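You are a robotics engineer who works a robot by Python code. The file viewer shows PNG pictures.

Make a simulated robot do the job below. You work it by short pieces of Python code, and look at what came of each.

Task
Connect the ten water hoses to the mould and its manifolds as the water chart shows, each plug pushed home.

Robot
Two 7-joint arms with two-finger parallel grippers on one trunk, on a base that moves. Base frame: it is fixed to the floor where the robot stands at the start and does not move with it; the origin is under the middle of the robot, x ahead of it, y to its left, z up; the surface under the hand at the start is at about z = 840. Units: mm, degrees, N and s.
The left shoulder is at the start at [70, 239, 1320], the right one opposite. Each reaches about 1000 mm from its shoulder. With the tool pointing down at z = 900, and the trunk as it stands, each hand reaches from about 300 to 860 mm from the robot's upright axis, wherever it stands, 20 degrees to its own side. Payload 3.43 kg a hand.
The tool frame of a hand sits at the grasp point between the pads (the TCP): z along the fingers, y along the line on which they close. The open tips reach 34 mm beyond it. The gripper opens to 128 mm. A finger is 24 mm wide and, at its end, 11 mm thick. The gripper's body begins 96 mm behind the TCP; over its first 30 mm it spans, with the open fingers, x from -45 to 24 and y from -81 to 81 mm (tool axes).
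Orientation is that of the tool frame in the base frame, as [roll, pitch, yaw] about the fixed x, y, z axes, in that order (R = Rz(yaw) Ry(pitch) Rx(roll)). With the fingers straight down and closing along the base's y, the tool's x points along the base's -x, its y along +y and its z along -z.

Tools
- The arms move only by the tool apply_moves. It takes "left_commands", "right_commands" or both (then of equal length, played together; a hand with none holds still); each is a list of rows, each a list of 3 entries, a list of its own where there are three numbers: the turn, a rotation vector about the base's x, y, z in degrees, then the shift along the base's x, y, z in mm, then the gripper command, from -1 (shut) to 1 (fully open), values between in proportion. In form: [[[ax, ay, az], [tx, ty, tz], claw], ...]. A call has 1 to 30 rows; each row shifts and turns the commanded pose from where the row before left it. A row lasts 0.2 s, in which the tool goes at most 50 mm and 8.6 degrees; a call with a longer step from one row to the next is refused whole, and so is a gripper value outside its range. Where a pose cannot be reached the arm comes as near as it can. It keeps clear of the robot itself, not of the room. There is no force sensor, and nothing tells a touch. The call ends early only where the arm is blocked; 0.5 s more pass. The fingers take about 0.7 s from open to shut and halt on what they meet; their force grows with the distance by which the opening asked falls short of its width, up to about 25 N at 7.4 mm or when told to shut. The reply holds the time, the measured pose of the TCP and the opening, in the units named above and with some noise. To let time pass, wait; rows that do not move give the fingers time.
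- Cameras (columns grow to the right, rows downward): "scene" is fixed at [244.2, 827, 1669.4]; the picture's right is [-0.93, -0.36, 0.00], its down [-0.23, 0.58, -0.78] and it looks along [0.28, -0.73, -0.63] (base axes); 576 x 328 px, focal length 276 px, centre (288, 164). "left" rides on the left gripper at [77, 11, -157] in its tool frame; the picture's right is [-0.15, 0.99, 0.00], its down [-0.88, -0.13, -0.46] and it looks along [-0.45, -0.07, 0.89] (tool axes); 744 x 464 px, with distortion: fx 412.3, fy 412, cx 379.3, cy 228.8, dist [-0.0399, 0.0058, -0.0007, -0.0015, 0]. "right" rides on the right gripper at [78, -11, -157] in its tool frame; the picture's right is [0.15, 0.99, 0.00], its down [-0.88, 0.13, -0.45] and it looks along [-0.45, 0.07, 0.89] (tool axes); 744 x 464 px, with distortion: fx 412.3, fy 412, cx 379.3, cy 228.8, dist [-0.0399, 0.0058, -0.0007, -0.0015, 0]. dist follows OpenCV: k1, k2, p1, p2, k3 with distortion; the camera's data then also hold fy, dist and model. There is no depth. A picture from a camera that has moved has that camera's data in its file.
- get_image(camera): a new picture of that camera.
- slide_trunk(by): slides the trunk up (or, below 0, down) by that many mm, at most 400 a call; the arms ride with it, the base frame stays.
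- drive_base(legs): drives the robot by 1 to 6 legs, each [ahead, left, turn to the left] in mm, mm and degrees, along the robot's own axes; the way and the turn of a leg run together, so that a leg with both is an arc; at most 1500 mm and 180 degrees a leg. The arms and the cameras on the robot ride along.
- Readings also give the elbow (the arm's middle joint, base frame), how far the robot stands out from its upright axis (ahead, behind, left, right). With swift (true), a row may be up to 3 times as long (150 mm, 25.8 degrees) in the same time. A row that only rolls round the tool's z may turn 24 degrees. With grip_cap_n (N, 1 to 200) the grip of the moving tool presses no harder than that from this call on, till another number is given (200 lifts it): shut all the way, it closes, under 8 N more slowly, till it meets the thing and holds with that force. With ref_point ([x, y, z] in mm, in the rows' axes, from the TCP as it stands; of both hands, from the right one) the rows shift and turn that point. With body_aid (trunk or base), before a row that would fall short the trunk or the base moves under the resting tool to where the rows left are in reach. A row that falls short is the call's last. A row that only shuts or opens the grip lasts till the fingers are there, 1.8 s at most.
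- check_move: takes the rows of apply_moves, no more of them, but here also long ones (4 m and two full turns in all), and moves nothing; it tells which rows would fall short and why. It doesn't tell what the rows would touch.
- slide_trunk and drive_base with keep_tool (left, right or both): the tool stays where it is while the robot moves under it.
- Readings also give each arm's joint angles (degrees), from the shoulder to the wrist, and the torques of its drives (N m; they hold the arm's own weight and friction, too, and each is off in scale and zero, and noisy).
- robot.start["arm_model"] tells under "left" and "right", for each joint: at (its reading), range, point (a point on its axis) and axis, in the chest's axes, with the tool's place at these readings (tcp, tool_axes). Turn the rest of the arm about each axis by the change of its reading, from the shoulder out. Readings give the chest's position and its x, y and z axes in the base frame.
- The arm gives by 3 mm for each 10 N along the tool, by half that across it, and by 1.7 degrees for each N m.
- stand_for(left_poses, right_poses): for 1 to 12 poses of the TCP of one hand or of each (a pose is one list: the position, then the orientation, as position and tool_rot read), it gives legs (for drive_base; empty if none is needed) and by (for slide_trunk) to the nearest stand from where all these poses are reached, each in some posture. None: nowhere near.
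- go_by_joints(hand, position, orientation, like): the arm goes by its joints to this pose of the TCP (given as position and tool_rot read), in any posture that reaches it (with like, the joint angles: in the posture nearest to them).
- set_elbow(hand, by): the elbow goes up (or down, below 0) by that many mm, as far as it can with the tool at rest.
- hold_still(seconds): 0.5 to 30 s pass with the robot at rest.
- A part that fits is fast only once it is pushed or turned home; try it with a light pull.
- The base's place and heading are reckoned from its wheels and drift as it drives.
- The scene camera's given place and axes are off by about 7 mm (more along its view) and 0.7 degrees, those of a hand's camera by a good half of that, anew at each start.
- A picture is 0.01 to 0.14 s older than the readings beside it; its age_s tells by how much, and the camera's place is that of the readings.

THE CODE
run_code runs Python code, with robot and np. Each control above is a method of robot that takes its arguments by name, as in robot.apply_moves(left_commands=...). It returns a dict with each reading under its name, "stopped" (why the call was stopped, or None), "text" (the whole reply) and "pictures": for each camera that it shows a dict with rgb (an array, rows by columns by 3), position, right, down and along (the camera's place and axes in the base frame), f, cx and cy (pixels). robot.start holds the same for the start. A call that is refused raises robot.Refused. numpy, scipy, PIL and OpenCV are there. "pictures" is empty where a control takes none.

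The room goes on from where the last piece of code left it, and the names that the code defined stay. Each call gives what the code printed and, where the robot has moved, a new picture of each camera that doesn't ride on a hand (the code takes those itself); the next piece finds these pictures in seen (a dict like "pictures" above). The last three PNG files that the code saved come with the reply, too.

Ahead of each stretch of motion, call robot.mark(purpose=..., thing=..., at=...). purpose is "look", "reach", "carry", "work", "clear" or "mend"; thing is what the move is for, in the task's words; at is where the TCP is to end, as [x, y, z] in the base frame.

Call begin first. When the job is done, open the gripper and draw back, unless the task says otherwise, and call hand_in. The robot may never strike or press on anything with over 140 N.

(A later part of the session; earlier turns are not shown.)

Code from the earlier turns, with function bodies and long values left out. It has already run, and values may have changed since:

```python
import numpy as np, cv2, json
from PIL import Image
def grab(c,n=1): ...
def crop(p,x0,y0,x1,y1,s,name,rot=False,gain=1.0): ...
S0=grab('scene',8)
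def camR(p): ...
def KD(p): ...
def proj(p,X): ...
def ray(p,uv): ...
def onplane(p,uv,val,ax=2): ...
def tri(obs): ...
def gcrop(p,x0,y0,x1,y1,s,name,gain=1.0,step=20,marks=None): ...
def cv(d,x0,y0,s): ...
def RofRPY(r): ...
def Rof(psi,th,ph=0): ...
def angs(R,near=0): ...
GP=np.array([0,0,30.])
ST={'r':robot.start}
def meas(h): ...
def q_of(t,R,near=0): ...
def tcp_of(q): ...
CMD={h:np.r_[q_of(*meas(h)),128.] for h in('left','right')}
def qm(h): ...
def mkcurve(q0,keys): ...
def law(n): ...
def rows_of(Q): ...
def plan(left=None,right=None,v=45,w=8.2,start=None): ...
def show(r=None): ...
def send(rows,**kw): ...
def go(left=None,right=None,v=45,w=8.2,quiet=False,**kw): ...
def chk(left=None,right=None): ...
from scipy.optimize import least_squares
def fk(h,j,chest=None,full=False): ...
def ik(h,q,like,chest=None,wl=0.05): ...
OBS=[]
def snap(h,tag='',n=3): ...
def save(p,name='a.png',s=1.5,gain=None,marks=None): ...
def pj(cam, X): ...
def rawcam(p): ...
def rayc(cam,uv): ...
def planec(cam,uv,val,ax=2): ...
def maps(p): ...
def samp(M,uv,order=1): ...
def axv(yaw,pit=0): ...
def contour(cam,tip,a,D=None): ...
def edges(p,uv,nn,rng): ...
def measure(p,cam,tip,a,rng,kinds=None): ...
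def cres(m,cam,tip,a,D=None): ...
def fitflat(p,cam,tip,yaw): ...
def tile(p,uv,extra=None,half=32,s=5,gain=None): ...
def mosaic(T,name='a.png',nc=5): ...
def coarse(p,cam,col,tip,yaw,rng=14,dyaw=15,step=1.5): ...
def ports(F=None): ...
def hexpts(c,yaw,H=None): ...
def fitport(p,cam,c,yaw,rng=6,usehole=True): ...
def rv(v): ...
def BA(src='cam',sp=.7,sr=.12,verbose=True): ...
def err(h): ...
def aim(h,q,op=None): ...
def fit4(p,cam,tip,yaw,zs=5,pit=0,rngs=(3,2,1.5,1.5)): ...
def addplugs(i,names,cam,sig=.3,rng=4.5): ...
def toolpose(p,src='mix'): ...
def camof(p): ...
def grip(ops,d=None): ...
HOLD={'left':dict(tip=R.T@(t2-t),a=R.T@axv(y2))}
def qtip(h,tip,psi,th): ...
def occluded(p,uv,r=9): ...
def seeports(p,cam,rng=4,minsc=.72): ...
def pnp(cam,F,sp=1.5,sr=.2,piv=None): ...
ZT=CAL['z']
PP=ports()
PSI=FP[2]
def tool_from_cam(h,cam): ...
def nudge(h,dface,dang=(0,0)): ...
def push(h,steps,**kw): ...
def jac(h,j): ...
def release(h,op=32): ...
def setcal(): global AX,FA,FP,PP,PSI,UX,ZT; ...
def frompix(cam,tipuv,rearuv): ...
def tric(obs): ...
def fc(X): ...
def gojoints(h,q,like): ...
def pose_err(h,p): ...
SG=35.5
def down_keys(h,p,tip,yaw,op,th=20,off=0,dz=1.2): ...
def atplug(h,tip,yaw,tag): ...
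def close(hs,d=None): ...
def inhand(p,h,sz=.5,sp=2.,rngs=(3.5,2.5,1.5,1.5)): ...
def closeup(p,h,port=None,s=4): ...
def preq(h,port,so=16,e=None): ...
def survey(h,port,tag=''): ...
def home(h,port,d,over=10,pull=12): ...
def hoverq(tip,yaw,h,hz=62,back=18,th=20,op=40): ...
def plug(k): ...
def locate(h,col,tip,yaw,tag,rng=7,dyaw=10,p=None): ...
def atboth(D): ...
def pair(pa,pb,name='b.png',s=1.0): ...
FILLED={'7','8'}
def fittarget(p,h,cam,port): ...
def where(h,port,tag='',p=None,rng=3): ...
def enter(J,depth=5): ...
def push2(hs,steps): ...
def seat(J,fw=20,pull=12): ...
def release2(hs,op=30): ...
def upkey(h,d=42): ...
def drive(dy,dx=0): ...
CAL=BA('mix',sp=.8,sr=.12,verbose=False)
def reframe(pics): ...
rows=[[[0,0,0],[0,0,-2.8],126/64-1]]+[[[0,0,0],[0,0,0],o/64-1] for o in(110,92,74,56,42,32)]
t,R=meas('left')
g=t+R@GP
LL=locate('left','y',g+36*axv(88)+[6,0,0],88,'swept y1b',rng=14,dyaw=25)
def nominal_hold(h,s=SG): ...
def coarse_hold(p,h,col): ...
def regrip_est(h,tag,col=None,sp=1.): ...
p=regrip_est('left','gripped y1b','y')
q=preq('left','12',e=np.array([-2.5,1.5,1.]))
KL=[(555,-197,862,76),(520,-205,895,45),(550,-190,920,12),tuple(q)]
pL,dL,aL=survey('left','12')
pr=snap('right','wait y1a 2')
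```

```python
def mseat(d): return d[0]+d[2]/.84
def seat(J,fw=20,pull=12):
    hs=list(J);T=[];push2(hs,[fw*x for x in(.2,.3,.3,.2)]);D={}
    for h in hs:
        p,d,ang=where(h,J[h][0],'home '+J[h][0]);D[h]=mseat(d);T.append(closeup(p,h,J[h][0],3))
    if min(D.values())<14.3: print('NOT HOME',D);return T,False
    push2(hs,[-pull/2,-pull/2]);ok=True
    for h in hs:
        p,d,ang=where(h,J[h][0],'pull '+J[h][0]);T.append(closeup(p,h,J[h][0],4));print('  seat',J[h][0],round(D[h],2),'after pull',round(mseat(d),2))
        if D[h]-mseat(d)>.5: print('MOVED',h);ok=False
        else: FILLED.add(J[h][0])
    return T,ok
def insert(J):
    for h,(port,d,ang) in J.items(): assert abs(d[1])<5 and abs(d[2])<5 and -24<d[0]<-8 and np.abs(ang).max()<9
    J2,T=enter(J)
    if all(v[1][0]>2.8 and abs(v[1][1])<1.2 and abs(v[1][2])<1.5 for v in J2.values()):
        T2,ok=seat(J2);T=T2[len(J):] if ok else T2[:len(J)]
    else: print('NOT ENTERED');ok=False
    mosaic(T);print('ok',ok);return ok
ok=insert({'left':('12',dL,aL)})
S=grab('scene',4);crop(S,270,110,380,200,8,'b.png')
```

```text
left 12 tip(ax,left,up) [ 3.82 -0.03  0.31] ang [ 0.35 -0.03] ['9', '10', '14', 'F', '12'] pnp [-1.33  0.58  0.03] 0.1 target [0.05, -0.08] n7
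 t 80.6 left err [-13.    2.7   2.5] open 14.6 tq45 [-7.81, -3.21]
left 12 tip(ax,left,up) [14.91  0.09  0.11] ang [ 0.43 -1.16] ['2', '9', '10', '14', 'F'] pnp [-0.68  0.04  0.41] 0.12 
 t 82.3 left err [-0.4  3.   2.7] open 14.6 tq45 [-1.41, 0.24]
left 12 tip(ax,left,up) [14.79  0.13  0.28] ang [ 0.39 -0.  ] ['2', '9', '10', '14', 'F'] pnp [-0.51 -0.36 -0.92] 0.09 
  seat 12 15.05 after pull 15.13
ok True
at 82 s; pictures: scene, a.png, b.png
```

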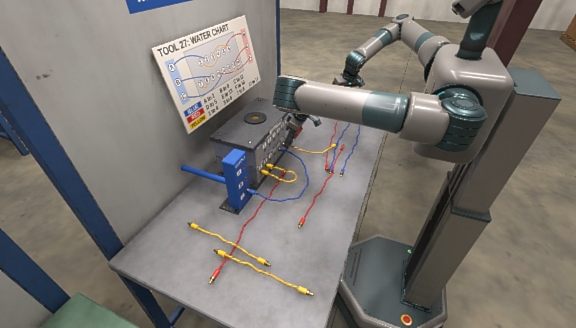

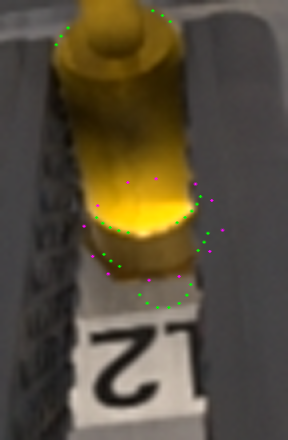

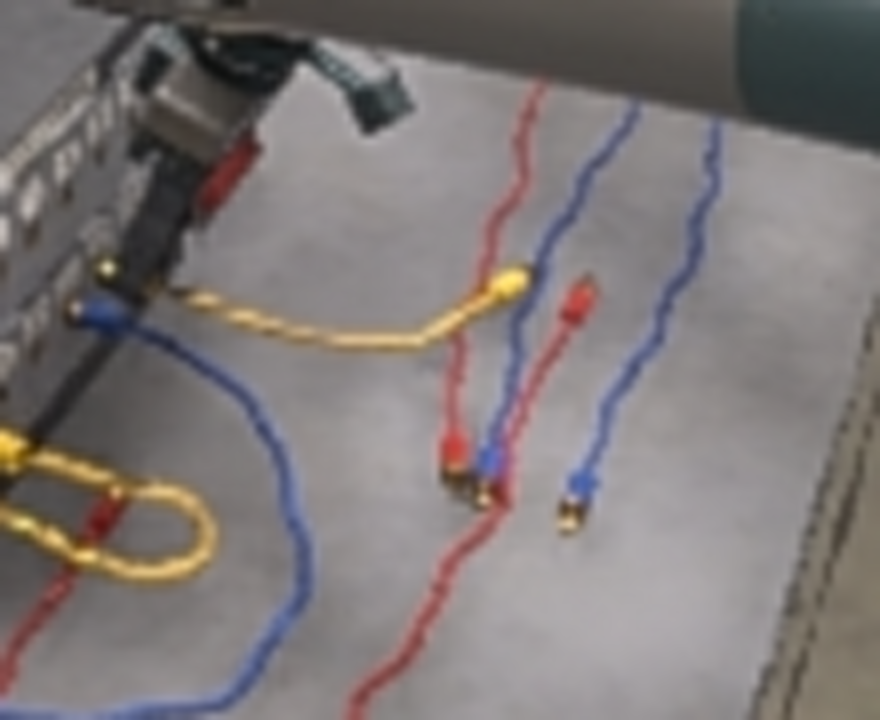

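```python
def scn(uv,x0,y0,s,z=None): return onplane(S0,(np.array(uv,float)+.5)/s-.5+[x0,y0],z or ZT)
A=scn([(512,283),(460,318),(580,297),(583,490)],270,110,8);print(A)
r3=plug('r3a');b3=plug('b3b');off=((r3[0]-35*axv(r3[1])-A[2])+(b3[0]-35*axv(b3[1])-A[3]))/2;print(off)
g=A[0]+off;yaw=-122;tip=g+35*axv(yaw);print(g,tip)
robot.mark(purpose='clear',thing='yellow plug in port 12',at=[540,-20,1040])
release2(['left'])
qr=hoverq(tip,yaw,'right',hz=70,back=20)
robot.mark(purpose='reach',thing='yellow hose for 12 to 14, free plug',at=tcp_of(np.r_[g,yaw,20,0])[0].tolist())
KL=[upkey('left'),(590,-130,1000,5),(540,60,1010,20,20,0,40)];KR=[(478,-505,995,-60),(470,-440,975,-95),qr];chk(KL,KR)
go(left=KL,right=KR)
pr=snap('right','hover y1a');save(pr,'a.png',s=1.5)
```

```text
[[ 449.2 -358.   847.9]
 [ 470.6 -308.   847.9]
 [ 404.5 -358.4  847.9]
 [ 360.8 -169.   847.9]]
[-3.   6.5  0. ]
[ 446.2 -351.5  847.9] [ 427.7 -381.2  847.9]
every row is in reach
t 86.6 stopped None
  left G [ 537.    61.4 1011.8   19.7   19.6   -0.1] err [-3.   1.4  1.8 -0.3 -0.4 -0.1] open 39.8 j [107, 33, -121, 130, -111, 74, -60] elb [434, 336, 1410]
  right G [ 459.5 -336.1  922.3 -122.    20.     0.3] err [ 2.4 -2.   4.4  0.   0.   0.3] open 39.5 j [89, 34, -112, 117, -93, 88, 25] elb [439, -566, 1294]
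at 87 s; pictures: scene, a.png
```

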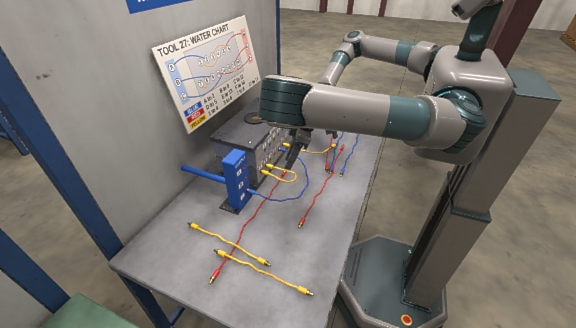

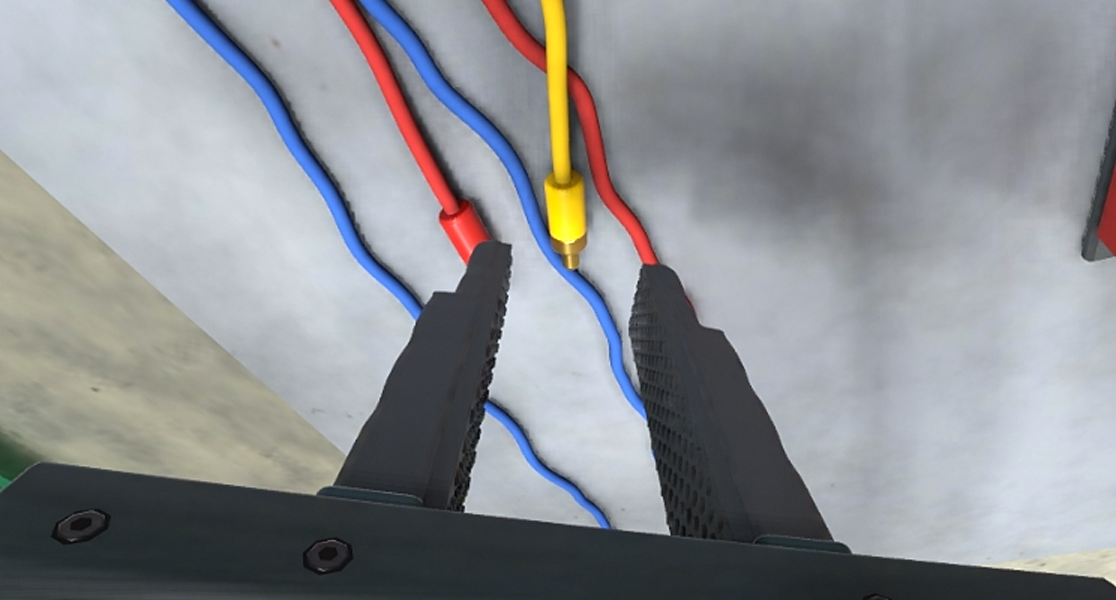

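```python
def fit5(p,cam,tip,yaw,pit=0,zs=30,rngs=(3,2,1.5,1.5)):
    x=np.r_[tip,yaw,pit];z0=tip[2]
    for rng in rngs:
        m=measure(p,cam,x[:3],axv(x[3],x[4]),rng)
        s=least_squares(lambda x:np.r_[cres(m,cam,x[:3],axv(x[3],x[4])),.3*(x[2]-z0)/zs,.3*x[4]/15],x,loss='cauchy',f_scale=.5);x=s.x
    return x,m,np.median(np.abs(s.fun[:-2]))
cam=camof(pr)
tip,yaw=frompix(cam,np.array([572,268])/1.5,np.array([563,182])/1.5);print(tip,yaw)
tip,yaw,m,e=fitflat(pr,cam,tip,yaw);print(tip,yaw,e)
for p0 in(0,-6,6):
    x,m,e=fit5(pr,cam,tip,yaw,p0);print(x,e)
def topview(p,cam,c,yaw,z,half=60,s=5,gain=None):
    a=axv(yaw);n=np.array([-a[1],a[0],0]);g=(np.arange(2*half*s)+.5)/s-half;U,V=np.meshgrid(g,g)
    X=np.array([c[0],c[1],z])-V[...,None]*a-U[...,None]*n;uv=pj(cam,X).astype(np.float32)
    im=cv2.remap(p['rgb'],uv[...,0],uv[...,1],cv2.INTER_CUBIC);im=np.ascontiguousarray(np.clip(im*(gain or (1.5 if p['hand']=='right' else 1.1)),0,255).astype(np.uint8))
    for i in range(-half,half+1,10):
        for j in range(-half,half+1,10): cv2.circle(im,((i+half)*s,(j+half)*s),3 if i==j==0 else 1,(0,255,0),-1)
    return im
g=x[:3]-SG*axv(x[3],x[4]);print('G',g)
mosaic([topview(pr,cam,g,x[3],ZT-3.8),gcrop(pr,345,95,411,195,6,None,gain=1.5,marks=pj(cam,contour(cam,x[:3],axv(x[3],x[4]))[0]))[:600,:396].copy().repeat(1,1)] ) if False else Image.fromarray(np.hstack([topview(pr,cam,g,x[3],ZT-3.8),gcrop(pr,345,95,411,195,6,None,gain=1.5,marks=pj(cam,contour(cam,x[:3],axv(x[3],x[4]))[0]))])).save('a.png')
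```

```text
[ 435.5 -382.5  847.9] -109.13008097098853
[ 434.4 -383.5  847.9] -110.03781300935488 0.2861861017673319
[ 435.  -381.9  847.2 -110.5   -5.6] 0.14886937825728963
[ 435.  -381.9  847.2 -110.5   -5.6] 0.1487010922898159
[ 435.  -381.9  847.2 -110.5   -5.6] 0.14853804708240465
G [ 447.3 -348.8  850.7]
at 87 s; pictures: a.png
```

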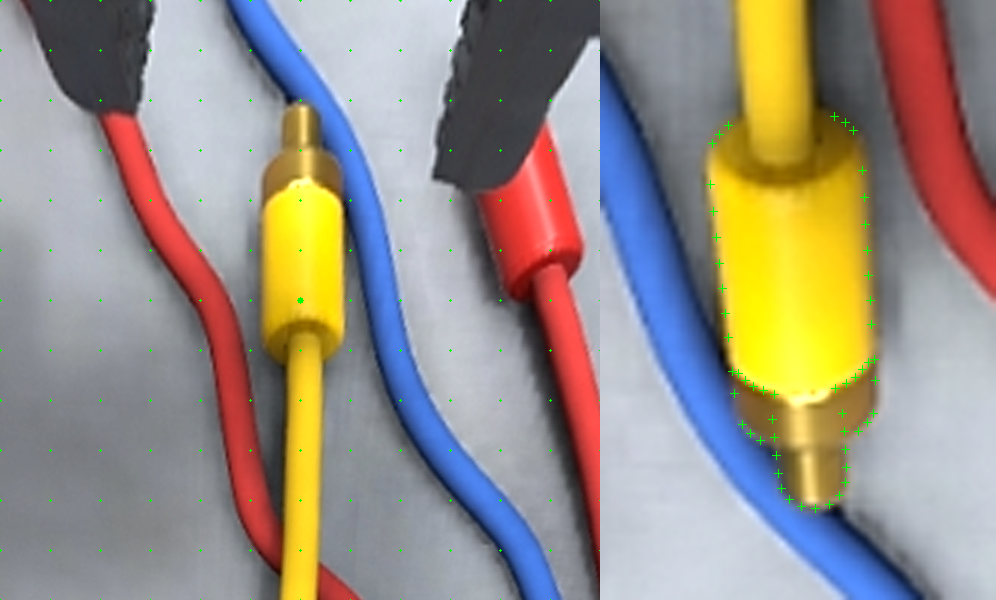

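```python
tipY=x[:3].copy();yawY=x[3];pitY=x[4]
tipY=planec(cam,pj(cam,tipY),846.6)[0];print(tipY)
a=axv(yawY);gT=np.r_[(tipY-36.2*a)[:2],853.2];e=pose_err('right',pr);print(e)
q=np.r_[gT,yawY,14,0]-e*[1,1,.7,.7,.7,.7]
go(right=[(q[0]-4*a[0],q[1]-4*a[1],q[2]+25,q[3],q[4],q[5],26),(q[0]-a[0],q[1]-a[1],q[2]+5,q[3],q[4],q[5],24)],v=22,quiet=True)
p=snap('right','above y1a');cam=camof(p);x,m,e=fit5(p,cam,tipY,yawY,pitY,zs=1.5);t,R=toolpose(p);G=t+R@GP
a=axv(x[3]);n=np.array([-a[1],a[0],0]);d=G-x[:3];print(x,e,'s',-d@a,'side',d@n,'G',G,angs(R,-110))
gcrop(p,310,120,450,280,4,'a.png',gain=1.6,marks=pj(cam,contour(cam,x[:3],axv(x[3],x[4]))[0])[::3])
```

```text
[ 434.8 -382.3  846.6]
[ 2.  -1.8  4.4  0.   0.1  0.3]
[ 434.9 -381.4  848.  -110.2   -6.3] 0.22870468459399906 s 35.39772899172503 side -0.5977247718544387 G [ 446.6 -347.9  857.2] [-110.2   14.3    0. ]
at 88 s; pictures: scene, a.png
```

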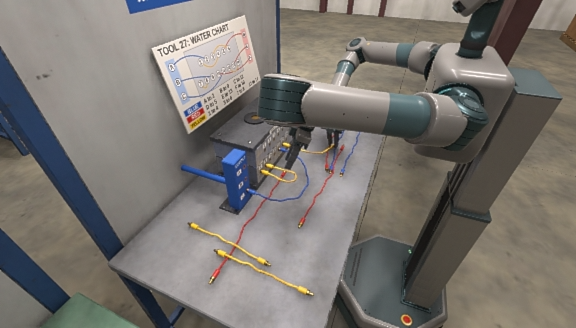

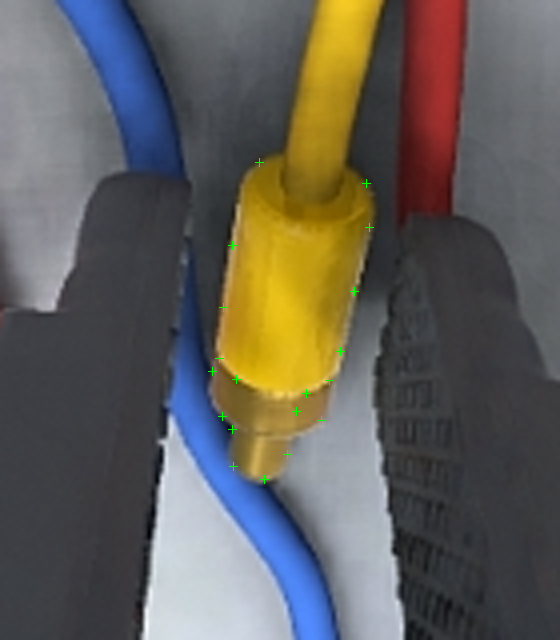

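```python
sh=-.7*a+.5*n
rows=[[[0,0,0],(sh+[0,0,-.5]).tolist(),19/64-1],[[0,0,0],[0,0,-3],19/64-1],[[0,0,0],[0,0,-3],19/64-1]]
CMD['right'][:3]+=sh+[0,0,-6.5];CMD['right'][6]=19;send({'right':rows})
p=snap('right','down y1a');t,R=toolpose(p);print('G',t+R@GP,err('right'),ST['r']['right_opening'])
HOLD['right']=dict(tip=R.T@(x[:3]-t),a=R.T@axv(x[3],x[4]))
close(['right'])
p=regrip_est('right','gripped y1a',sp=3);t,R=toolpose(p);print('G',t+R@GP)
gcrop(p,310,120,450,280,4,'a.png',gain=1.6)
```

```text
G [ 447.9 -347.3  853.7] [ 1.3 -2.9  5.1  0.3  0.3  0.3] 19.2
closed [14.9]
right gripped ds 0 [-0.34 -0.05  0.87 -0.81 -0.2 ] e 0.24 slide 1.57 [-33.83   0.13  45.61] pitch -5.4
G [ 447.8 -347.   853.7]
at 90 s; pictures: scene, a.png
```

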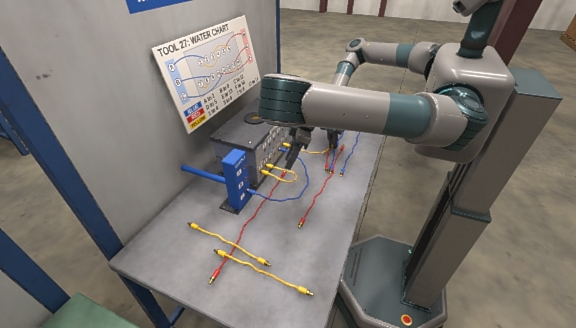

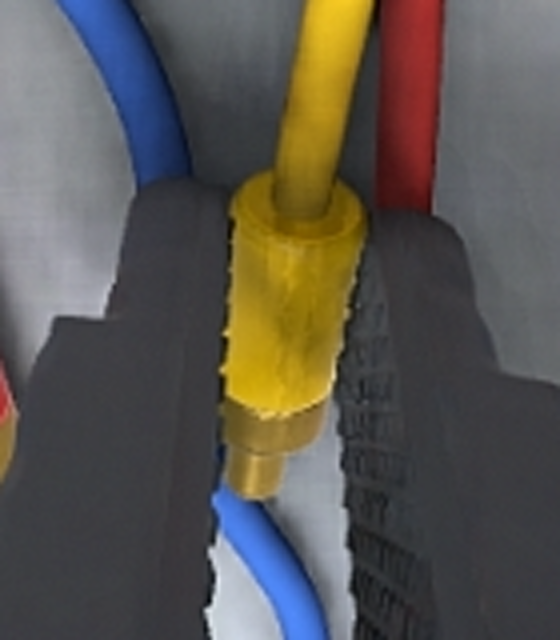

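```python
q=preq('right','14',e=np.array([2,-1.5,3.]));print(q)
robot.mark(purpose='carry',thing='yellow hose plug to port 14',at=tcp_of(q)[0].tolist())
go(right=[(451,-337,880,-108),(520,-332,916,-58,18),(582,-279,914,-8,q[4]),tuple(q)],quiet=True)
pR,dR,aR=survey('right','14')
save(pR,'b.png',s=1);mosaic([closeup(pR,'right','14')])
```

```text
[ 601.6 -267.6  914.9   -2.3   19.8    0. ]
inhand [-0.16 -0.1   0.01 -0.39  0.28] e 0.16 n 36 [-33.76  -0.14  45.34]
right 14 tip(ax,left,up) [-17.39  -0.89   1.59] ang [0.13 0.67] ['9', '10', 'E', 'F', '14'] pnp [-0.67  0.35 -0.4 ] 0.04 target [0.05, -0.02] n18
at 94 s; pictures: scene, b.png, a.png
```

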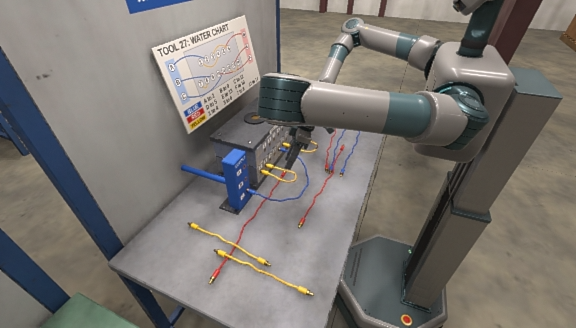

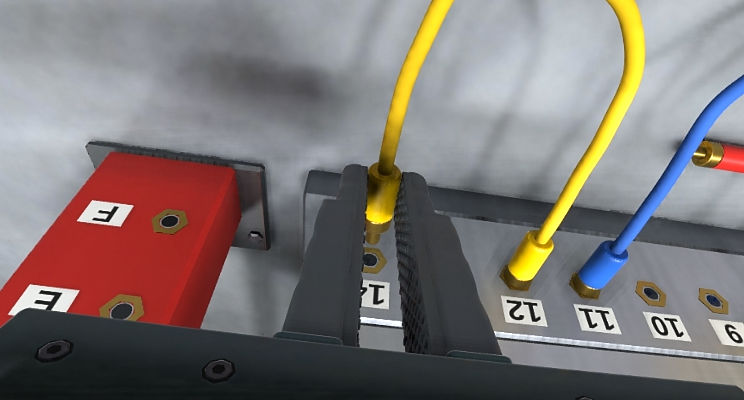

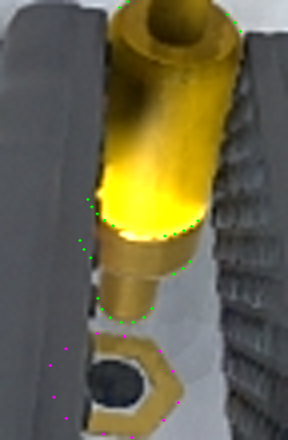

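```python
ok=insert({'right':('14',dR,aR)})
```

```text
right 14 tip(ax,left,up) [ 4.44 -0.01  0.07] ang [-0.02 -0.06] ['10', 'E', 'F', '14'] pnp [-0.8  -0.19  0.5 ] 0.09 target [-0.16, 0.03] n8
 t 96.5 right err [-9.8 -2.6  3.4] open 14.9 tq45 [-10.02, -4.78]
right 14 tip(ax,left,up) [14.84  0.17 -1.17] ang [ 0.03 -1.53] ['10', 'E', 'F'] pnp [-0.75  0.33 -0.03] 0.13 
NOT HOME {'right': np.float64(13.438629659039009)}
ok False
at 97 s; pictures: scene, a.png
```

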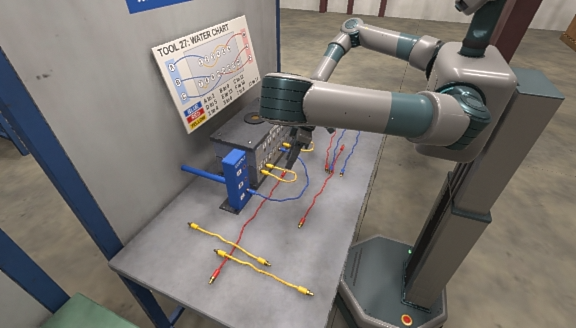

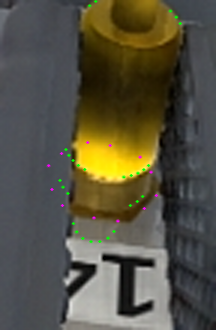

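```python
def fit_seated(p,cam,port,h=None,d0=15.1):
    """plug on the port's axis: depth, yaw and pitch about the mouth, from its own outline"""
    c=PP[port]
    def mk(x): a=axv(PSI+x[1],x[2]);return c+x[0]*a,a
    x=np.array([d0,0,0.])
    for rng in(3,2,1.5,1.5):
        m=measure(p,cam,*mk(x),rng,kinds=(0,1,4,5,6))
        if h:
            t,R=tool_from_cam(h,cam);Pm=(contour(cam,*mk(x))[0]-t)@R;m['ok']&=~((np.sign(CAL['HE'][h][0][1])*Pm[:,1]>5.5)&(m['k']!=5))
        s=least_squares(lambda x:np.r_[cres(m,cam,*mk(x)),.3*x[1]/1.5,.3*x[2]/1.5],x,loss='cauchy',f_scale=.4);x=s.x
    return x,m,mk(x),np.median(np.abs(s.fun[:-2]))
T=[]
for o in OBS:
    if o['tag'].startswith(('home','pull')) and 'cam' in o:
        port=o['tag'].split()[1];sv=PP
        if abs(o['base'][1]-ST['r']['robot x, y, heading'][1])>5: PP=ports(CAL['x'][13:25])
        cam=pnp(camof(o),o['F'],piv=PP[port])[0]
        x,m,(tp,a),e=fit_seated(o,cam,port,o['hand'],d0=15.1 if o['tag'] not in('pull 7','pull 7 c') else 12.5);print(o['tag'],np.round(x,2).tolist(),round(e,2));PP=sv
p=OBS[-1]
T=[gcrop(o,352,200,400,260,8,None,gain=2.3) for o in OBS if o['tag'] in('pull 8','home 14')]
mosaic(T)
```

```text
home 7 [15.9, -0.06, -0.27] 0.26
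home 7 b [16.02, -0.05, -0.29] 0.3
pull 7 [13.39, -0.5, 1.76] 0.25
home 7 c [16.08, -0.44, 1.55] 0.22
pull 7 b [14.97, -0.08, 1.09] 0.2
pull 7 c [12.15, -0.19, 4.39] 0.18
home 7 d [15.34, -0.3, 0.67] 0.19
pull 7 d [14.81, 0.03, 0.71] 0.19
home 8 [16.14, -0.68, 0.19] 0.14
pull 8 [15.95, -0.65, 0.92] 0.11
home C [15.1, 0.25, 0.61] 0.18
home 11 [15.42, -0.48, -0.79] 0.27
pull C [14.58, -0.22, -0.37] 0.22
pull 11 [15.25, -0.14, 0.19] 0.2
home 12 [15.83, 0.74, 0.37] 0.18
pull 12 [15.39, 0.54, 0.65] 0.14
home 14 [15.03, -0.49, 0.87] 0.18
at 97 s; pictures: a.png
```

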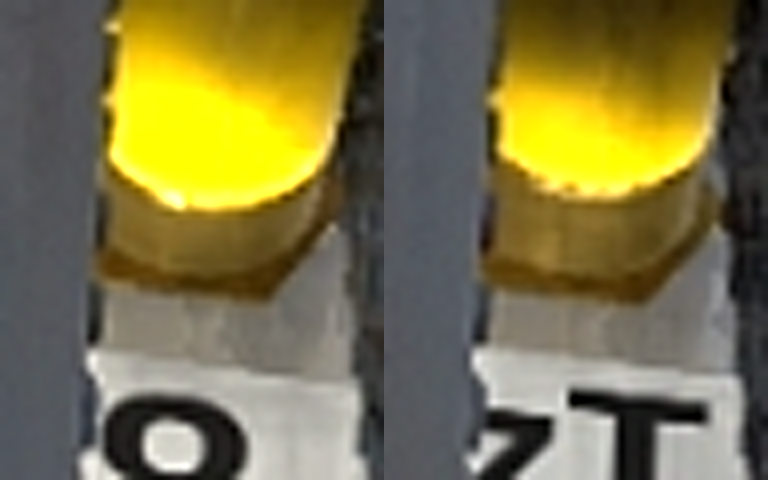

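```python
def seated(h,port,tag):
    p,d,ang=where(h,port,tag);x,m,_,e=fit_seated(p,p['cam'],port,h);print('   plug itself: depth %.2f yaw %.1f pitch %.1f e %.2f | by hand %.2f'%(*x,e,mseat(d)));return p,x[0],mseat(d)
def gap(p,h,s=7): 
    c=np.round(pj(CAL['HE'][h],HOLD[h]['tip']-18*HOLD[h]['a'])).astype(int);return gcrop(p,c[0]-22,c[1]-18,c[0]+22,c[1]+34,s,None,gain=1.8 if h=='left' else 2.3)
T=[gap(OBS[-1],'right')]
push2(['right'],[1.5,1.5]);p,x1,m1=seated('right','14','home 14 b');T.append(gap(p,'right'))
push2(['right'],[-7,-7]);p,x2,m2=seated('right','14','pull 14');T.append(gap(p,'right'))
mosaic(T)
```

```text
t 97.1 right err [-12.7  -2.7   3.3] open 14.9 tq45 [-12.22, -5.9]
right 14 tip(ax,left,up) [14.98  0.07 -1.61] ang [ 0.07 -2.01] ['10', 'E', 'F'] pnp [-0.15  0.31  0.6 ] 0.12 
   plug itself: depth 15.27 yaw -0.4 pitch 1.9 e 0.14 | by hand 13.07
 t 97.8 right err [ 0.9 -3.5  3.7] open 14.8 tq45 [-0.55, -0.91]
right 14 tip(ax,left,up) [14.82  0.1  -1.4 ] ang [-0.03 -0.55] ['10', 'E', 'F'] pnp [-0.13  1.49 -0.59] 0.11 
   plug itself: depth 15.43 yaw -0.8 pitch 5.4 e 0.14 | by hand 13.15
at 98 s; pictures: scene, a.png
```

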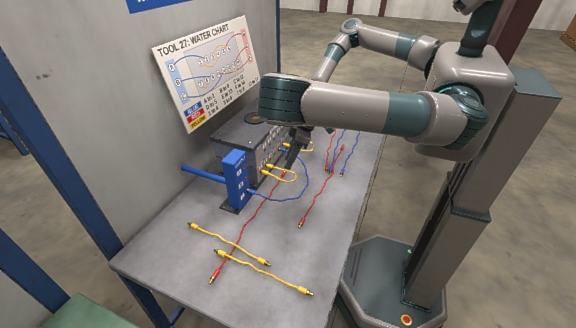

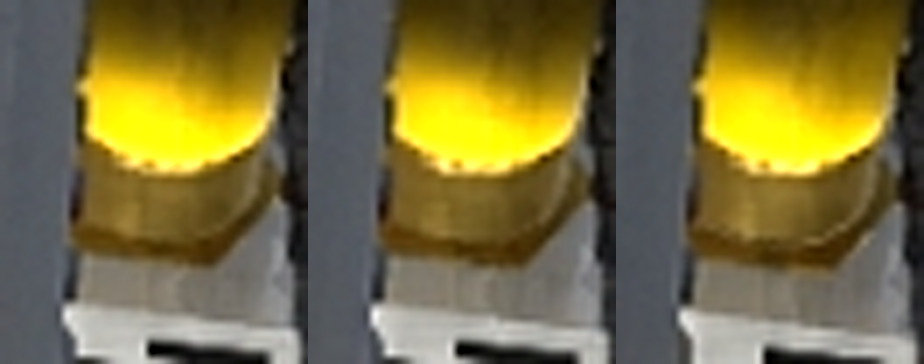

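```python
FILLED.add('14')
robot.mark(purpose='clear',thing='yellow plug in port 14',at=[590,-280,1000])
release2(['right'])
go(right=[upkey('right'),(592,-292,985,-10)],quiet=True)
pr=snap('right','after 14');cam=camof(pr);F={k:f for k,f in seeports(pr,cam).items() if k not in FILLED};cam=pnp(cam,F,piv=PP['13'])[0];T=[]
for k in('11','12','14'):
    x,m,(tp,a),e=fit_seated(pr,cam,k);print(k,x,e);T.append(tile(pr,pj(cam,contour(cam,tp,a)[0])[m['ok']][::2],None,half=40,s=4,gain=2))
qr=hoverq(*plug('r2a'),'right');tipL=np.array([432,-175,ZT]);ql=hoverq(tipL,106,'left',hz=75,back=15,op=34)
KR=[(560,-400,1000,-40),(500,-560,960,-85,20,0,40),qr];KL=[(505,-50,1000,55),(470,-170,975,95),ql]
chk(KL+[(442,-209,849)],KR);mosaic(T)
```

```text
11 [15.   0.5 -0.1] 0.2435683684373748
12 [15.2 -0.3  0.1] 0.19013050285477384
14 [14.8  0.6  1.9] 0.16040846465218528
every row is in reach
at 100 s; pictures: scene, a.png
```

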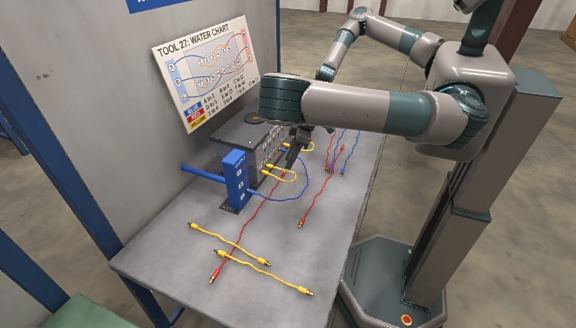

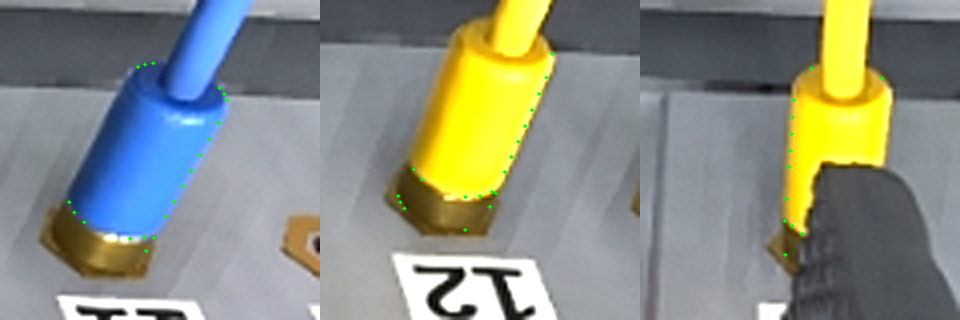

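```python
robot.mark(purpose='reach',thing='red hose for F to 10, both plugs',at=tcp_of(np.r_[plug('r2a')[0]-SG*axv(qr[3]),qr[3],20,0])[0].tolist())
go(left=KL,right=KR)
RR=locate('right','r',*plug('r2a'),'hover r2a',rng=12)
LL=locate('left','r',N_r2b[0],N_r2b[1],'hover r2b',rng=10)
mosaic([RR[3],topview(LL[0],camof(LL[0]),LL[1]-50*axv(LL[2]),90,ZT-2,half=80,s=2.5) if False else cv2.resize(topview(LL[0],camof(LL[0]),LL[1]-50*axv(LL[2]),90,ZT-2,half=80,s=3),(400,400))])
```

```text
t 103.6 stopped None
  left G [ 441.8 -223.3  924.8  105.8   19.8    0.3] err [-4.1  0.3  1.9 -0.2 -0.2  0.3] open 34.3 j [88, -12, -111, 87, -82, 88, 23] elb [483, 13, 1296]
  right G [ 486.3 -619.3  911.8  -92.4   19.7    0.3] err [ 1.8 -2.7  1.9  0.2 -0.3  0.3] open 39.7 j [94, 67, -122, 114, -113, 80, -34] elb [267, -733, 1320]
right hover r2a [ 480.2 -667.   847.9] -93.5 score 0.41 e 0.25 moved [-1.8  3. ]
left hover r2b [ 425.4 -136.3  847.9] 103.9 score 1.83 e 0.12 moved [6.4 5.6]
at 104 s; pictures: scene, a.png
```

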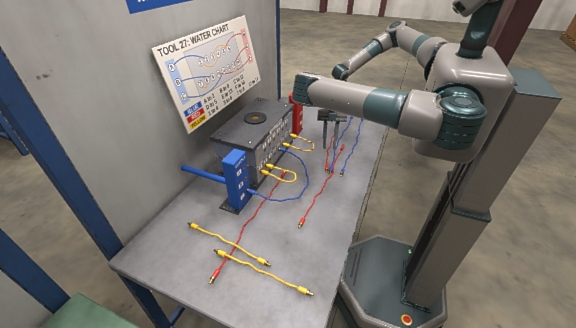

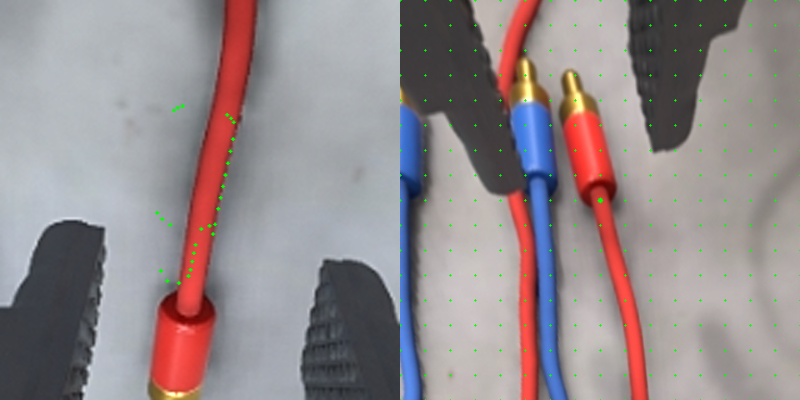

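```python
def setplug(k,t,y): CAL['pl'][k]=np.r_[t[:2],y]
p=RR[0]
RR=locate('right','r',plug('r2a')[0]+[0,-55,0],-92,'r2a',rng=14,p=p);setplug('r2a',RR[1],RR[2])
for k in('b2a','b3a'):
    r_=locate('right','b',*plug(k),k,rng=18,p=p)
r_=locate('left','b',N_b2b[0],95,'b2b',rng=10,dyaw=15,p=LL[0]);setplug('b2b',r_[1],r_[2])
save(p,'a.png',s=1.2)
```

```text
right r2a [ 483.2 -725.1  847.9] -91.8 score 1.97 e 0.14 moved [ 1.2 -0.1]
right b2a [ 411.7 -713.2  847.9] -100.5 score 1.22 e 0.73 moved [-2.7 11. ]
right b3a [ 354.7 -724.6  847.9] -90.3 score 2.0 e 0.18 moved [ 2.1 -0.5]
left b2b [ 408.3 -131.9  847.9] 94.9 score 1.24 e 0.4 moved [5.2 1.7]
at 104 s; pictures: a.png
```

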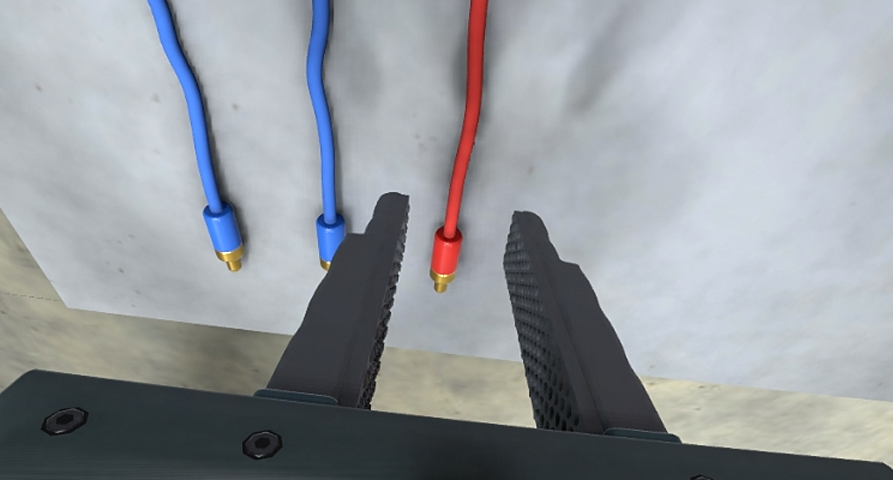

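```python
K=down_keys('right',RR[0],RR[1],RR[2],32);K=[(K[0][0],K[0][1]+22,K[0][2]+18)+K[0][3:]]+K
go(right=K,v=28,quiet=True)
T,corr=atboth({'right':(RR[1],RR[2],'at r2a')})
close(['right'],corr if np.linalg.norm(corr['right'])>1.2 else None)
regrip_est('right','gripped r2a','r')
q=CMD['right'];robot.mark(purpose='carry',thing='red hose for F to 10',at=(tcp_of(q)[0]+[0,-35,6]).tolist())
go(right=[(q[0]+1,q[1]-35,q[2]+6)],v=15,quiet=True)
LL=locate('left','r',LL[1]-33*axv(LL[2]),102,'hover r2b 2',rng=12,dyaw=15)
mosaic([cv2.resize(topview(LL[0],camof(LL[0]),LL[1]-SG*axv(LL[2]),LL[2],ZT-2,half=60,s=4),(400,400)),LL[3]])
```

```text
right plug [ 483.  -725.   847.9] -91.8 e 0.17 free z -1.4 | G: s 35.4 side -1.0 dz 1.2 dyaw -0.1
{'right': array([ 0.8,  0.1, -0.3])}
closed [14.4]
right gripped ds 0.0 [ 1.79  0.01  1.67 -0.24  0.47] e 0.22 slide -1.2 [-33.62  -0.33  44.78] pitch 0.3
left hover r2b 2 [ 436.6 -170.1  847.9] 98.1 score 1.94 e 0.11 moved [ 3.3 -1.7]
at 107 s; pictures: scene, a.png
```

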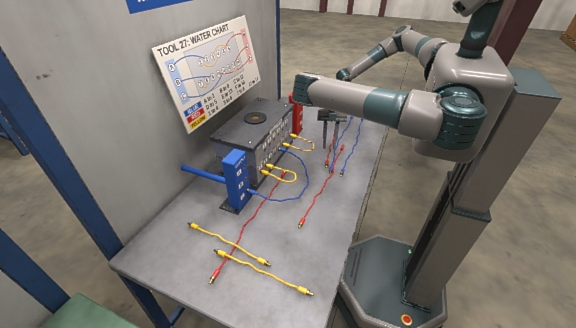

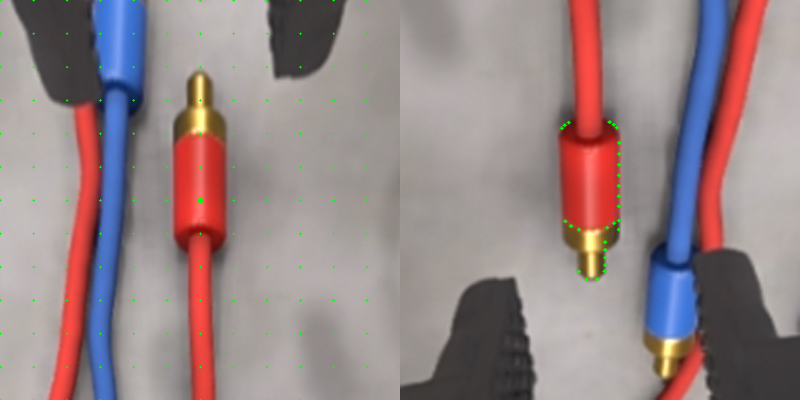

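```python
go(left=down_keys('left',LL[0],LL[1],LL[2],28,off=-3.2),v=20,quiet=True)
T,corr=atboth({'left':(LL[1],LL[2],'at r2b')});show()
gcrop(OBS[-1],300,120,460,280,3.5,'a.png',gain=1.4)
```

```text
left plug [ 437.9 -170.4  847.9] 98.0 e 0.14 free z -0.8 | G: s 35.0 side -2.5 dz 0.6 dyaw 0.1
{'left': array([-1.9, -0.7,  0.3])}
t 109.2 stopped None
  left G [ 445.4 -203.5  848.8   98.2   20.    -0.1] err [-3.2  1.9  0.9 -0.1 -0.1  0.1] open 28.4 j [82, -12, -117, 86, -90, 83, 17] elb [476, 13, 1250]
  right G [ 485.  -725.2  855.3  -91.9   20.4    0. ] err [ 1.6 -2.8  1.7  0.2  0.2  0.2] open 14.4 j [88, 72, -122, 101, -116, 69, -48] elb [228, -749, 1296]
at 109 s; pictures: scene, a.png
```

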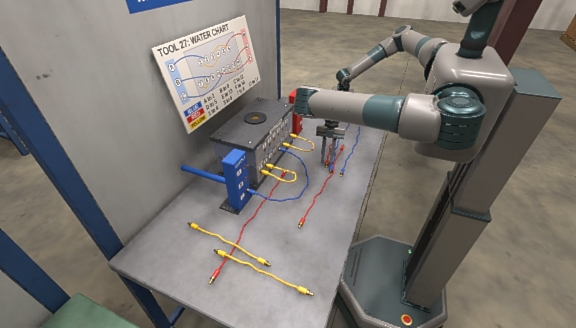

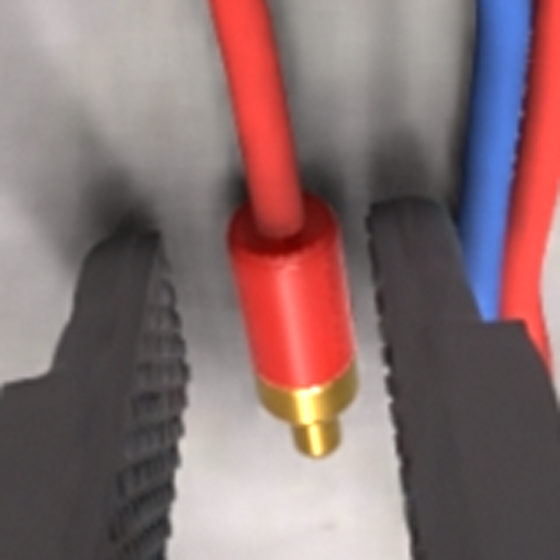

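```python
close(['left']);regrip_est('left','gripped r2b','r')
EL=np.array([-3.3,1.8,1.]);ER=np.array([1.5,-2.,3.])
ql=preq('left','10',e=EL);qr=preq('right','F',e=ER);print(ql,qr)
KL=[(450,-203,885,95),(475,-160,960,62),(545,-112,980,28),(592,-95,948,3),tuple(ql)]
KR=[(485,-710,890,-88),(500,-630,960,-62),(545,-480,978,-32),(578,-393,942,-7),tuple(qr)]
chk(KL,KR)
robot.mark(purpose='carry',thing='red hose to 10 and F',at=tcp_of(ql)[0].tolist())
go(left=KL,right=KR,quiet=True)
pL,dL,aL=survey('left','10');pR,dR,aR=survey('right','F')
pair(pL,pR);mosaic([closeup(pL,'left','10',3),closeup(pR,'right','F',3)])
```

```text
closed [14.7]
left gripped ds -0.5 [ 0.2  -0.03  0.17  0.23  0.23] e 0.17 slide 0.03 [-32.28  -0.17  42.77] pitch -0.1
[616.3 -95.1 914.5  -2.3  20.2   0. ] [ 598.2 -382.8  903.6   -2.3   20.2    0. ]
every row is in reach
inhand [-0.36 -0.02  0.03  1.22 -0.05] e 0.11 n 33 [-31.67  -0.15  43.38]
left 10 tip(ax,left,up) [-18.12  -0.32  -1.27] ang [-0.17 -1.43] ['9', '13', '10'] pnp [-0.81 -0.39 -0.98] 0.03 target [0.02, -0.02] n18
inhand [ 0.24 -0.08 -0.03  0.41 -0.13] e 0.17 n 36 [-33.77  -0.33  45.07]
right F tip(ax,left,up) [-16.06  -0.03  -0.01] ang [-0.3  -0.17] ['13', 'F'] pnp [-1.64  0.28  1.2 ] 0.05 target [0.97, -0.06] n15
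at 114 s; pictures: scene, b.png, a.png
```

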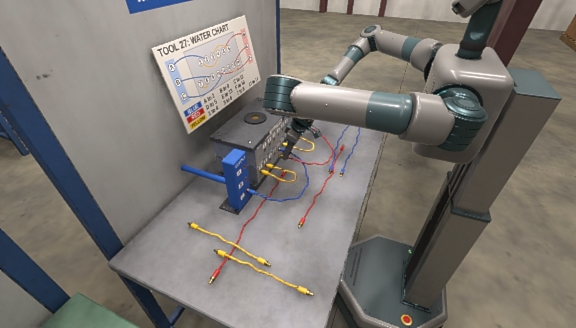

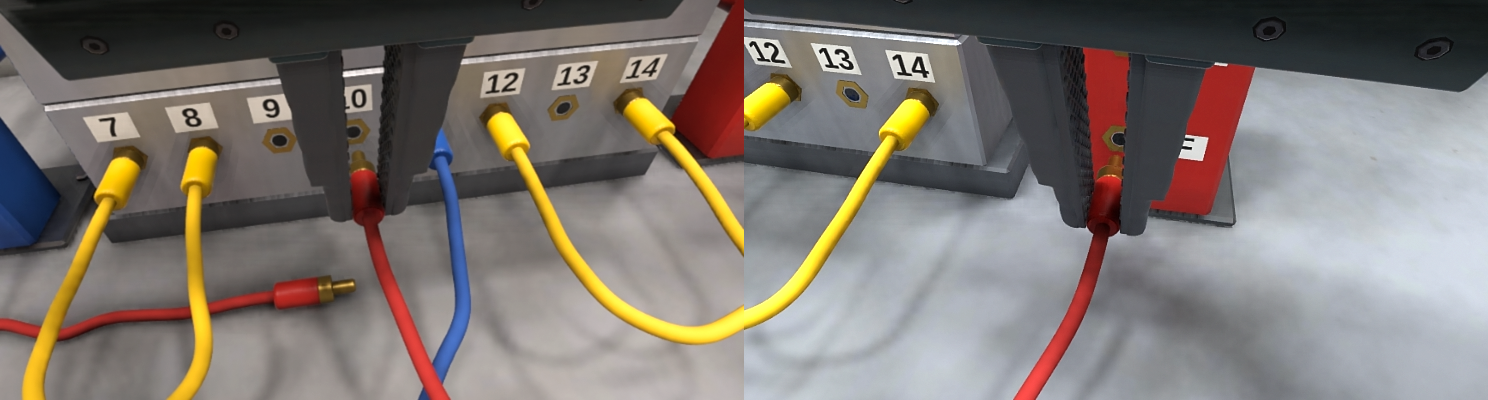

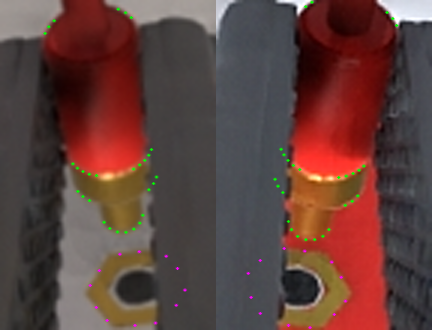

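```python
def seat(J,fw=20,pull=12):
    hs=list(J);T=[];push2(hs,[fw*x for x in(.2,.3,.3,.2)]);D={}
    for h in hs:
        p,x,m=seated(h,J[h][0],'home '+J[h][0]);D[h]=(x,m);T.append(gap(p,h,5))
    if min(max(v) for v in D.values())<14.7: print('NOT HOME',D);return T,False
    push2(hs,[-pull/2,-pull/2]);ok=True
    for h in hs:
        p,x,m=seated(h,J[h][0],'pull '+J[h][0]);T.append(gap(p,h,5))
        if D[h][1]-m>.5: print('MOVED',h);ok=False
        else: FILLED.add(J[h][0])
    return T,ok
def insert(J):
    for h,(port,d,ang) in J.items(): assert abs(d[1])<5 and abs(d[2])<5 and -24<d[0]<-8 and np.abs(ang).max()<9
    J2,T=enter(J)
    if all(v[1][0]>2.8 and abs(v[1][1])<1.2 and abs(v[1][2])<1.5 for v in J2.values()): T,ok=seat(J2)
    else: print('NOT ENTERED');ok=False
    mosaic(T);print('ok',ok);return ok
ok=insert({'left':('10',dL,aL),'right':('F',dR,aR)})
```

```text
left 10 tip(ax,left,up) [ 4.49 -0.05  0.63] ang [ 0.07 -0.55] ['9', '13', '10'] pnp [-0.73 -0.03 -0.63] 0.14 target [0.15, 0.09] n6
right F tip(ax,left,up) [4.37 0.04 0.24] ang [-0.15 -0.3 ] ['13', 'F'] pnp [-1.37 -0.18  0.29] 0.04 target [0.69, 0.52] n7
 t 116.5 left err [-14.4   0.6   3.1] open 14.7 tq45 [-7.93, -3.26]
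 t 116.5 right err [-7.7 -1.8  3.5] open 14.4 tq45 [-5.48, -3.91]
left 10 tip(ax,left,up) [15.06 -0.03  0.41] ang [ 0.07 -1.54] ['9', '13'] pnp [-0.38  1.03 -0.35] 0.03 
   plug itself: depth 15.89 yaw 0.5 pitch 0.1 e 0.24 | by hand 15.55
right F tip(ax,left,up) [15.14 -0.06 -0.32] ang [-0.08 -1.34] ['13', 'E'] pnp [-1.29 -0.06  0.6 ] 0.03 
   plug itself: depth 15.68 yaw -0.1 pitch 0.0 e 0.29 | by hand 14.76
 t 117.6 left err [-2.2  0.7  2.9] open 14.7 tq45 [-2.33, -0.73]
 t 117.6 right err [ 5.6 -1.8  2.4] open 14.4 tq45 [2.15, 0.08]
left 10 tip(ax,left,up) [15.19  0.02  0.8 ] ang [ 0.18 -0.56] ['9', '13'] pnp [-0.58  0.47 -0.16] 0.03 
   plug itself: depth 15.55 yaw 0.6 pitch -0.0 e 0.16 | by hand 16.14
right F tip(ax,left,up) [15.12 -0.03 -0.17] ang [ 0.1  -0.16] ['13', 'E'] pnp [-1.52 -0.31  0.48] 0.03 
   plug itself: depth 15.41 yaw -0.4 pitch 1.2 e 0.28 | by hand 14.92
ok True
at 118 s; pictures: scene, a.png
```

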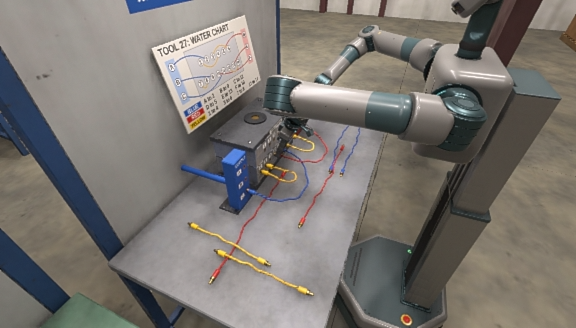

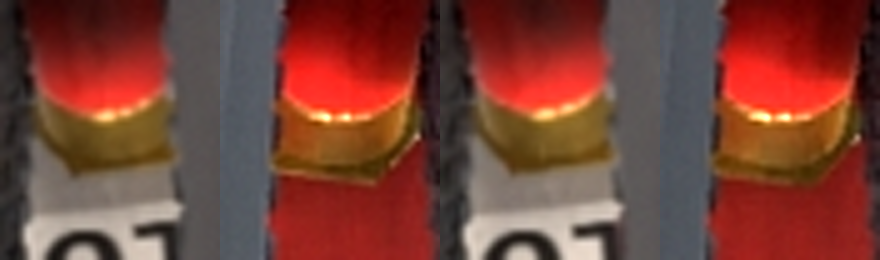

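```python
robot.mark(purpose='clear',thing='red plugs in 10 and F',at=[600,-95,1010])
release2(['left','right'])
ql=hoverq(*plug('r3b'),'left');qr=hoverq(*plug('r3a'),'right',hz=70,op=32)
robot.mark(purpose='reach',thing='red hose for E to 13, both plugs',at=tcp_of(np.r_[plug('r3a')[0]-SG*axv(qr[3]),qr[3],20,0])[0].tolist())
KL=[upkey('left'),(580,-60,990,8),(490,90,985,55,20,0,40),ql];KR=[upkey('right'),(575,-385,985,-10),(470,-360,980,-60,20,0,32),qr]
chk(KL,KR)
go(left=KL,right=KR,quiet=True)
LL=locate('left','r',*plug('r3b'),'hover r3b',rng=14);RR=locate('right','r',*plug('r3a'),'hover r3a',rng=14)
def tv(L,half=60): return cv2.resize(topview(L[0],camof(L[0]),L[1]-SG*axv(L[2]),L[2],ZT-2,half=half,s=4),(400,400))
mosaic([LL[3],RR[3],tv(RR)])
```

```text
every row is in reach
left hover r3b [437.5 208.6 847.9] 86.3 score 1.97 e 0.16 moved [-0.3 -1. ]
right hover r3a [ 398.3 -383.7  847.9] -93.8 score 1.99 e 0.18 moved [ 0.1 -0.9]
at 123 s; pictures: scene, a.png
```

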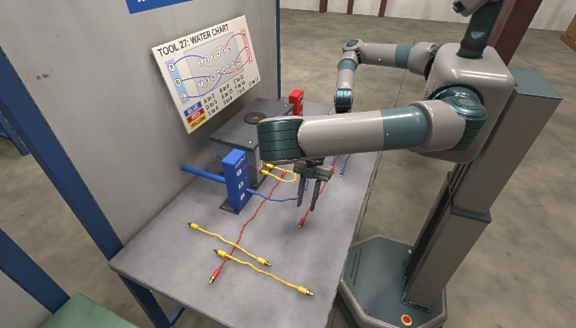

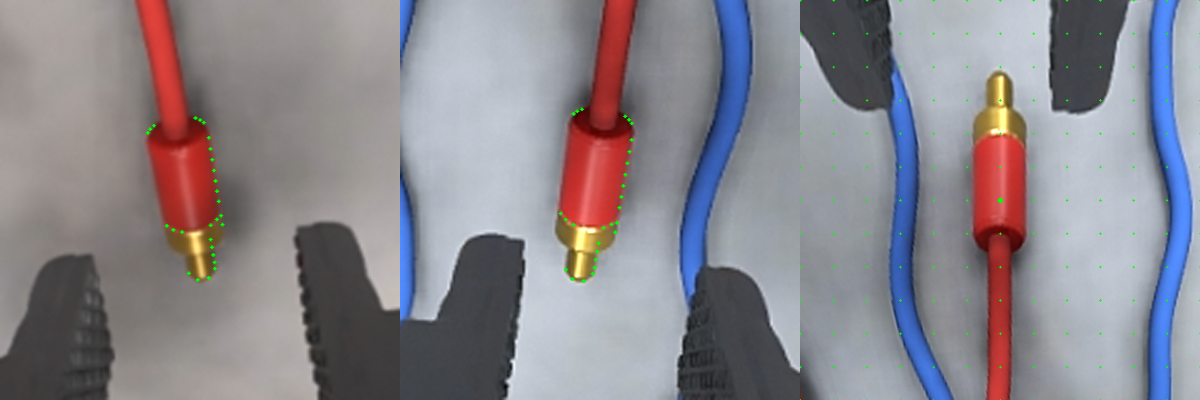

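```python
go(left=down_keys('left',LL[0],LL[1],LL[2],32),right=down_keys('right',RR[0],RR[1],RR[2],28,off=-2.5),v=22,quiet=True)
T,corr=atboth({'left':(LL[1],LL[2],'at r3b'),'right':(RR[1],RR[2],'at r3a')})
def axial_only(corr,yaws):
    out={}
    for h,c in corr.items():
        a=axv(yaws[h]);out[h]=(c@a)*a+[0,0,c[2]]
    return out
c2=axial_only(corr,{'left':LL[2],'right':RR[2]})
assert max(np.linalg.norm(c) for c in corr.values())<5
close(['left','right'],c2 if max(np.linalg.norm(c) for c in c2.values())>1.3 else None)
for h in('left','right'): regrip_est(h,'gripped r3','r')
ql=preq('left','13',e=EL);qr=preq('right','E',e=ER);print(ql,qr)
KL=[(433,168,885,84),(450,105,965,62),(520,-60,995,30),(580,-205,965,3),tuple(ql)]
KR=[(400,-338,885,-90),(425,-355,965,-68),(490,-420,1000,-38),(545,-450,1000,-20),(560,-455,990,-18)]
chk(KL,KR)
```

```text
left plug [438.  208.2 847.9] 86.0 e 0.27 free z -2.4 | G: s 35.6 side 0.6 dz 0.9 dyaw 0.2
right plug [ 398.8 -384.3  847.9] -93.8 e 0.25 free z 0.5 | G: s 35.3 side -3.5 dz 3.3 dyaw -0.0
{'left': array([0.5, 0. , 0. ]), 'right': array([ 2.8, -0.1, -2. ])}
closed [14.7, 14.8]
left gripped ds 0.0 [ 3.06 -0.48  2.71 -0.32  0.02] e 0.21 slide -3.91 [-34.17  -0.36  44.33] pitch 0.3
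right gripped ds 1.5 [-0.75  0.2  -0.45 -0.68  0.45] e 0.24 slide -1.9 [-32.71  -0.15  43.46] pitch 0.7
[ 608.8 -226.5  915.6   -2.3   19.8    0. ] [ 599.6 -383.1  963.3   -2.3   19.1    0. ]
every row is in reach
at 125 s; pictures: scene
```

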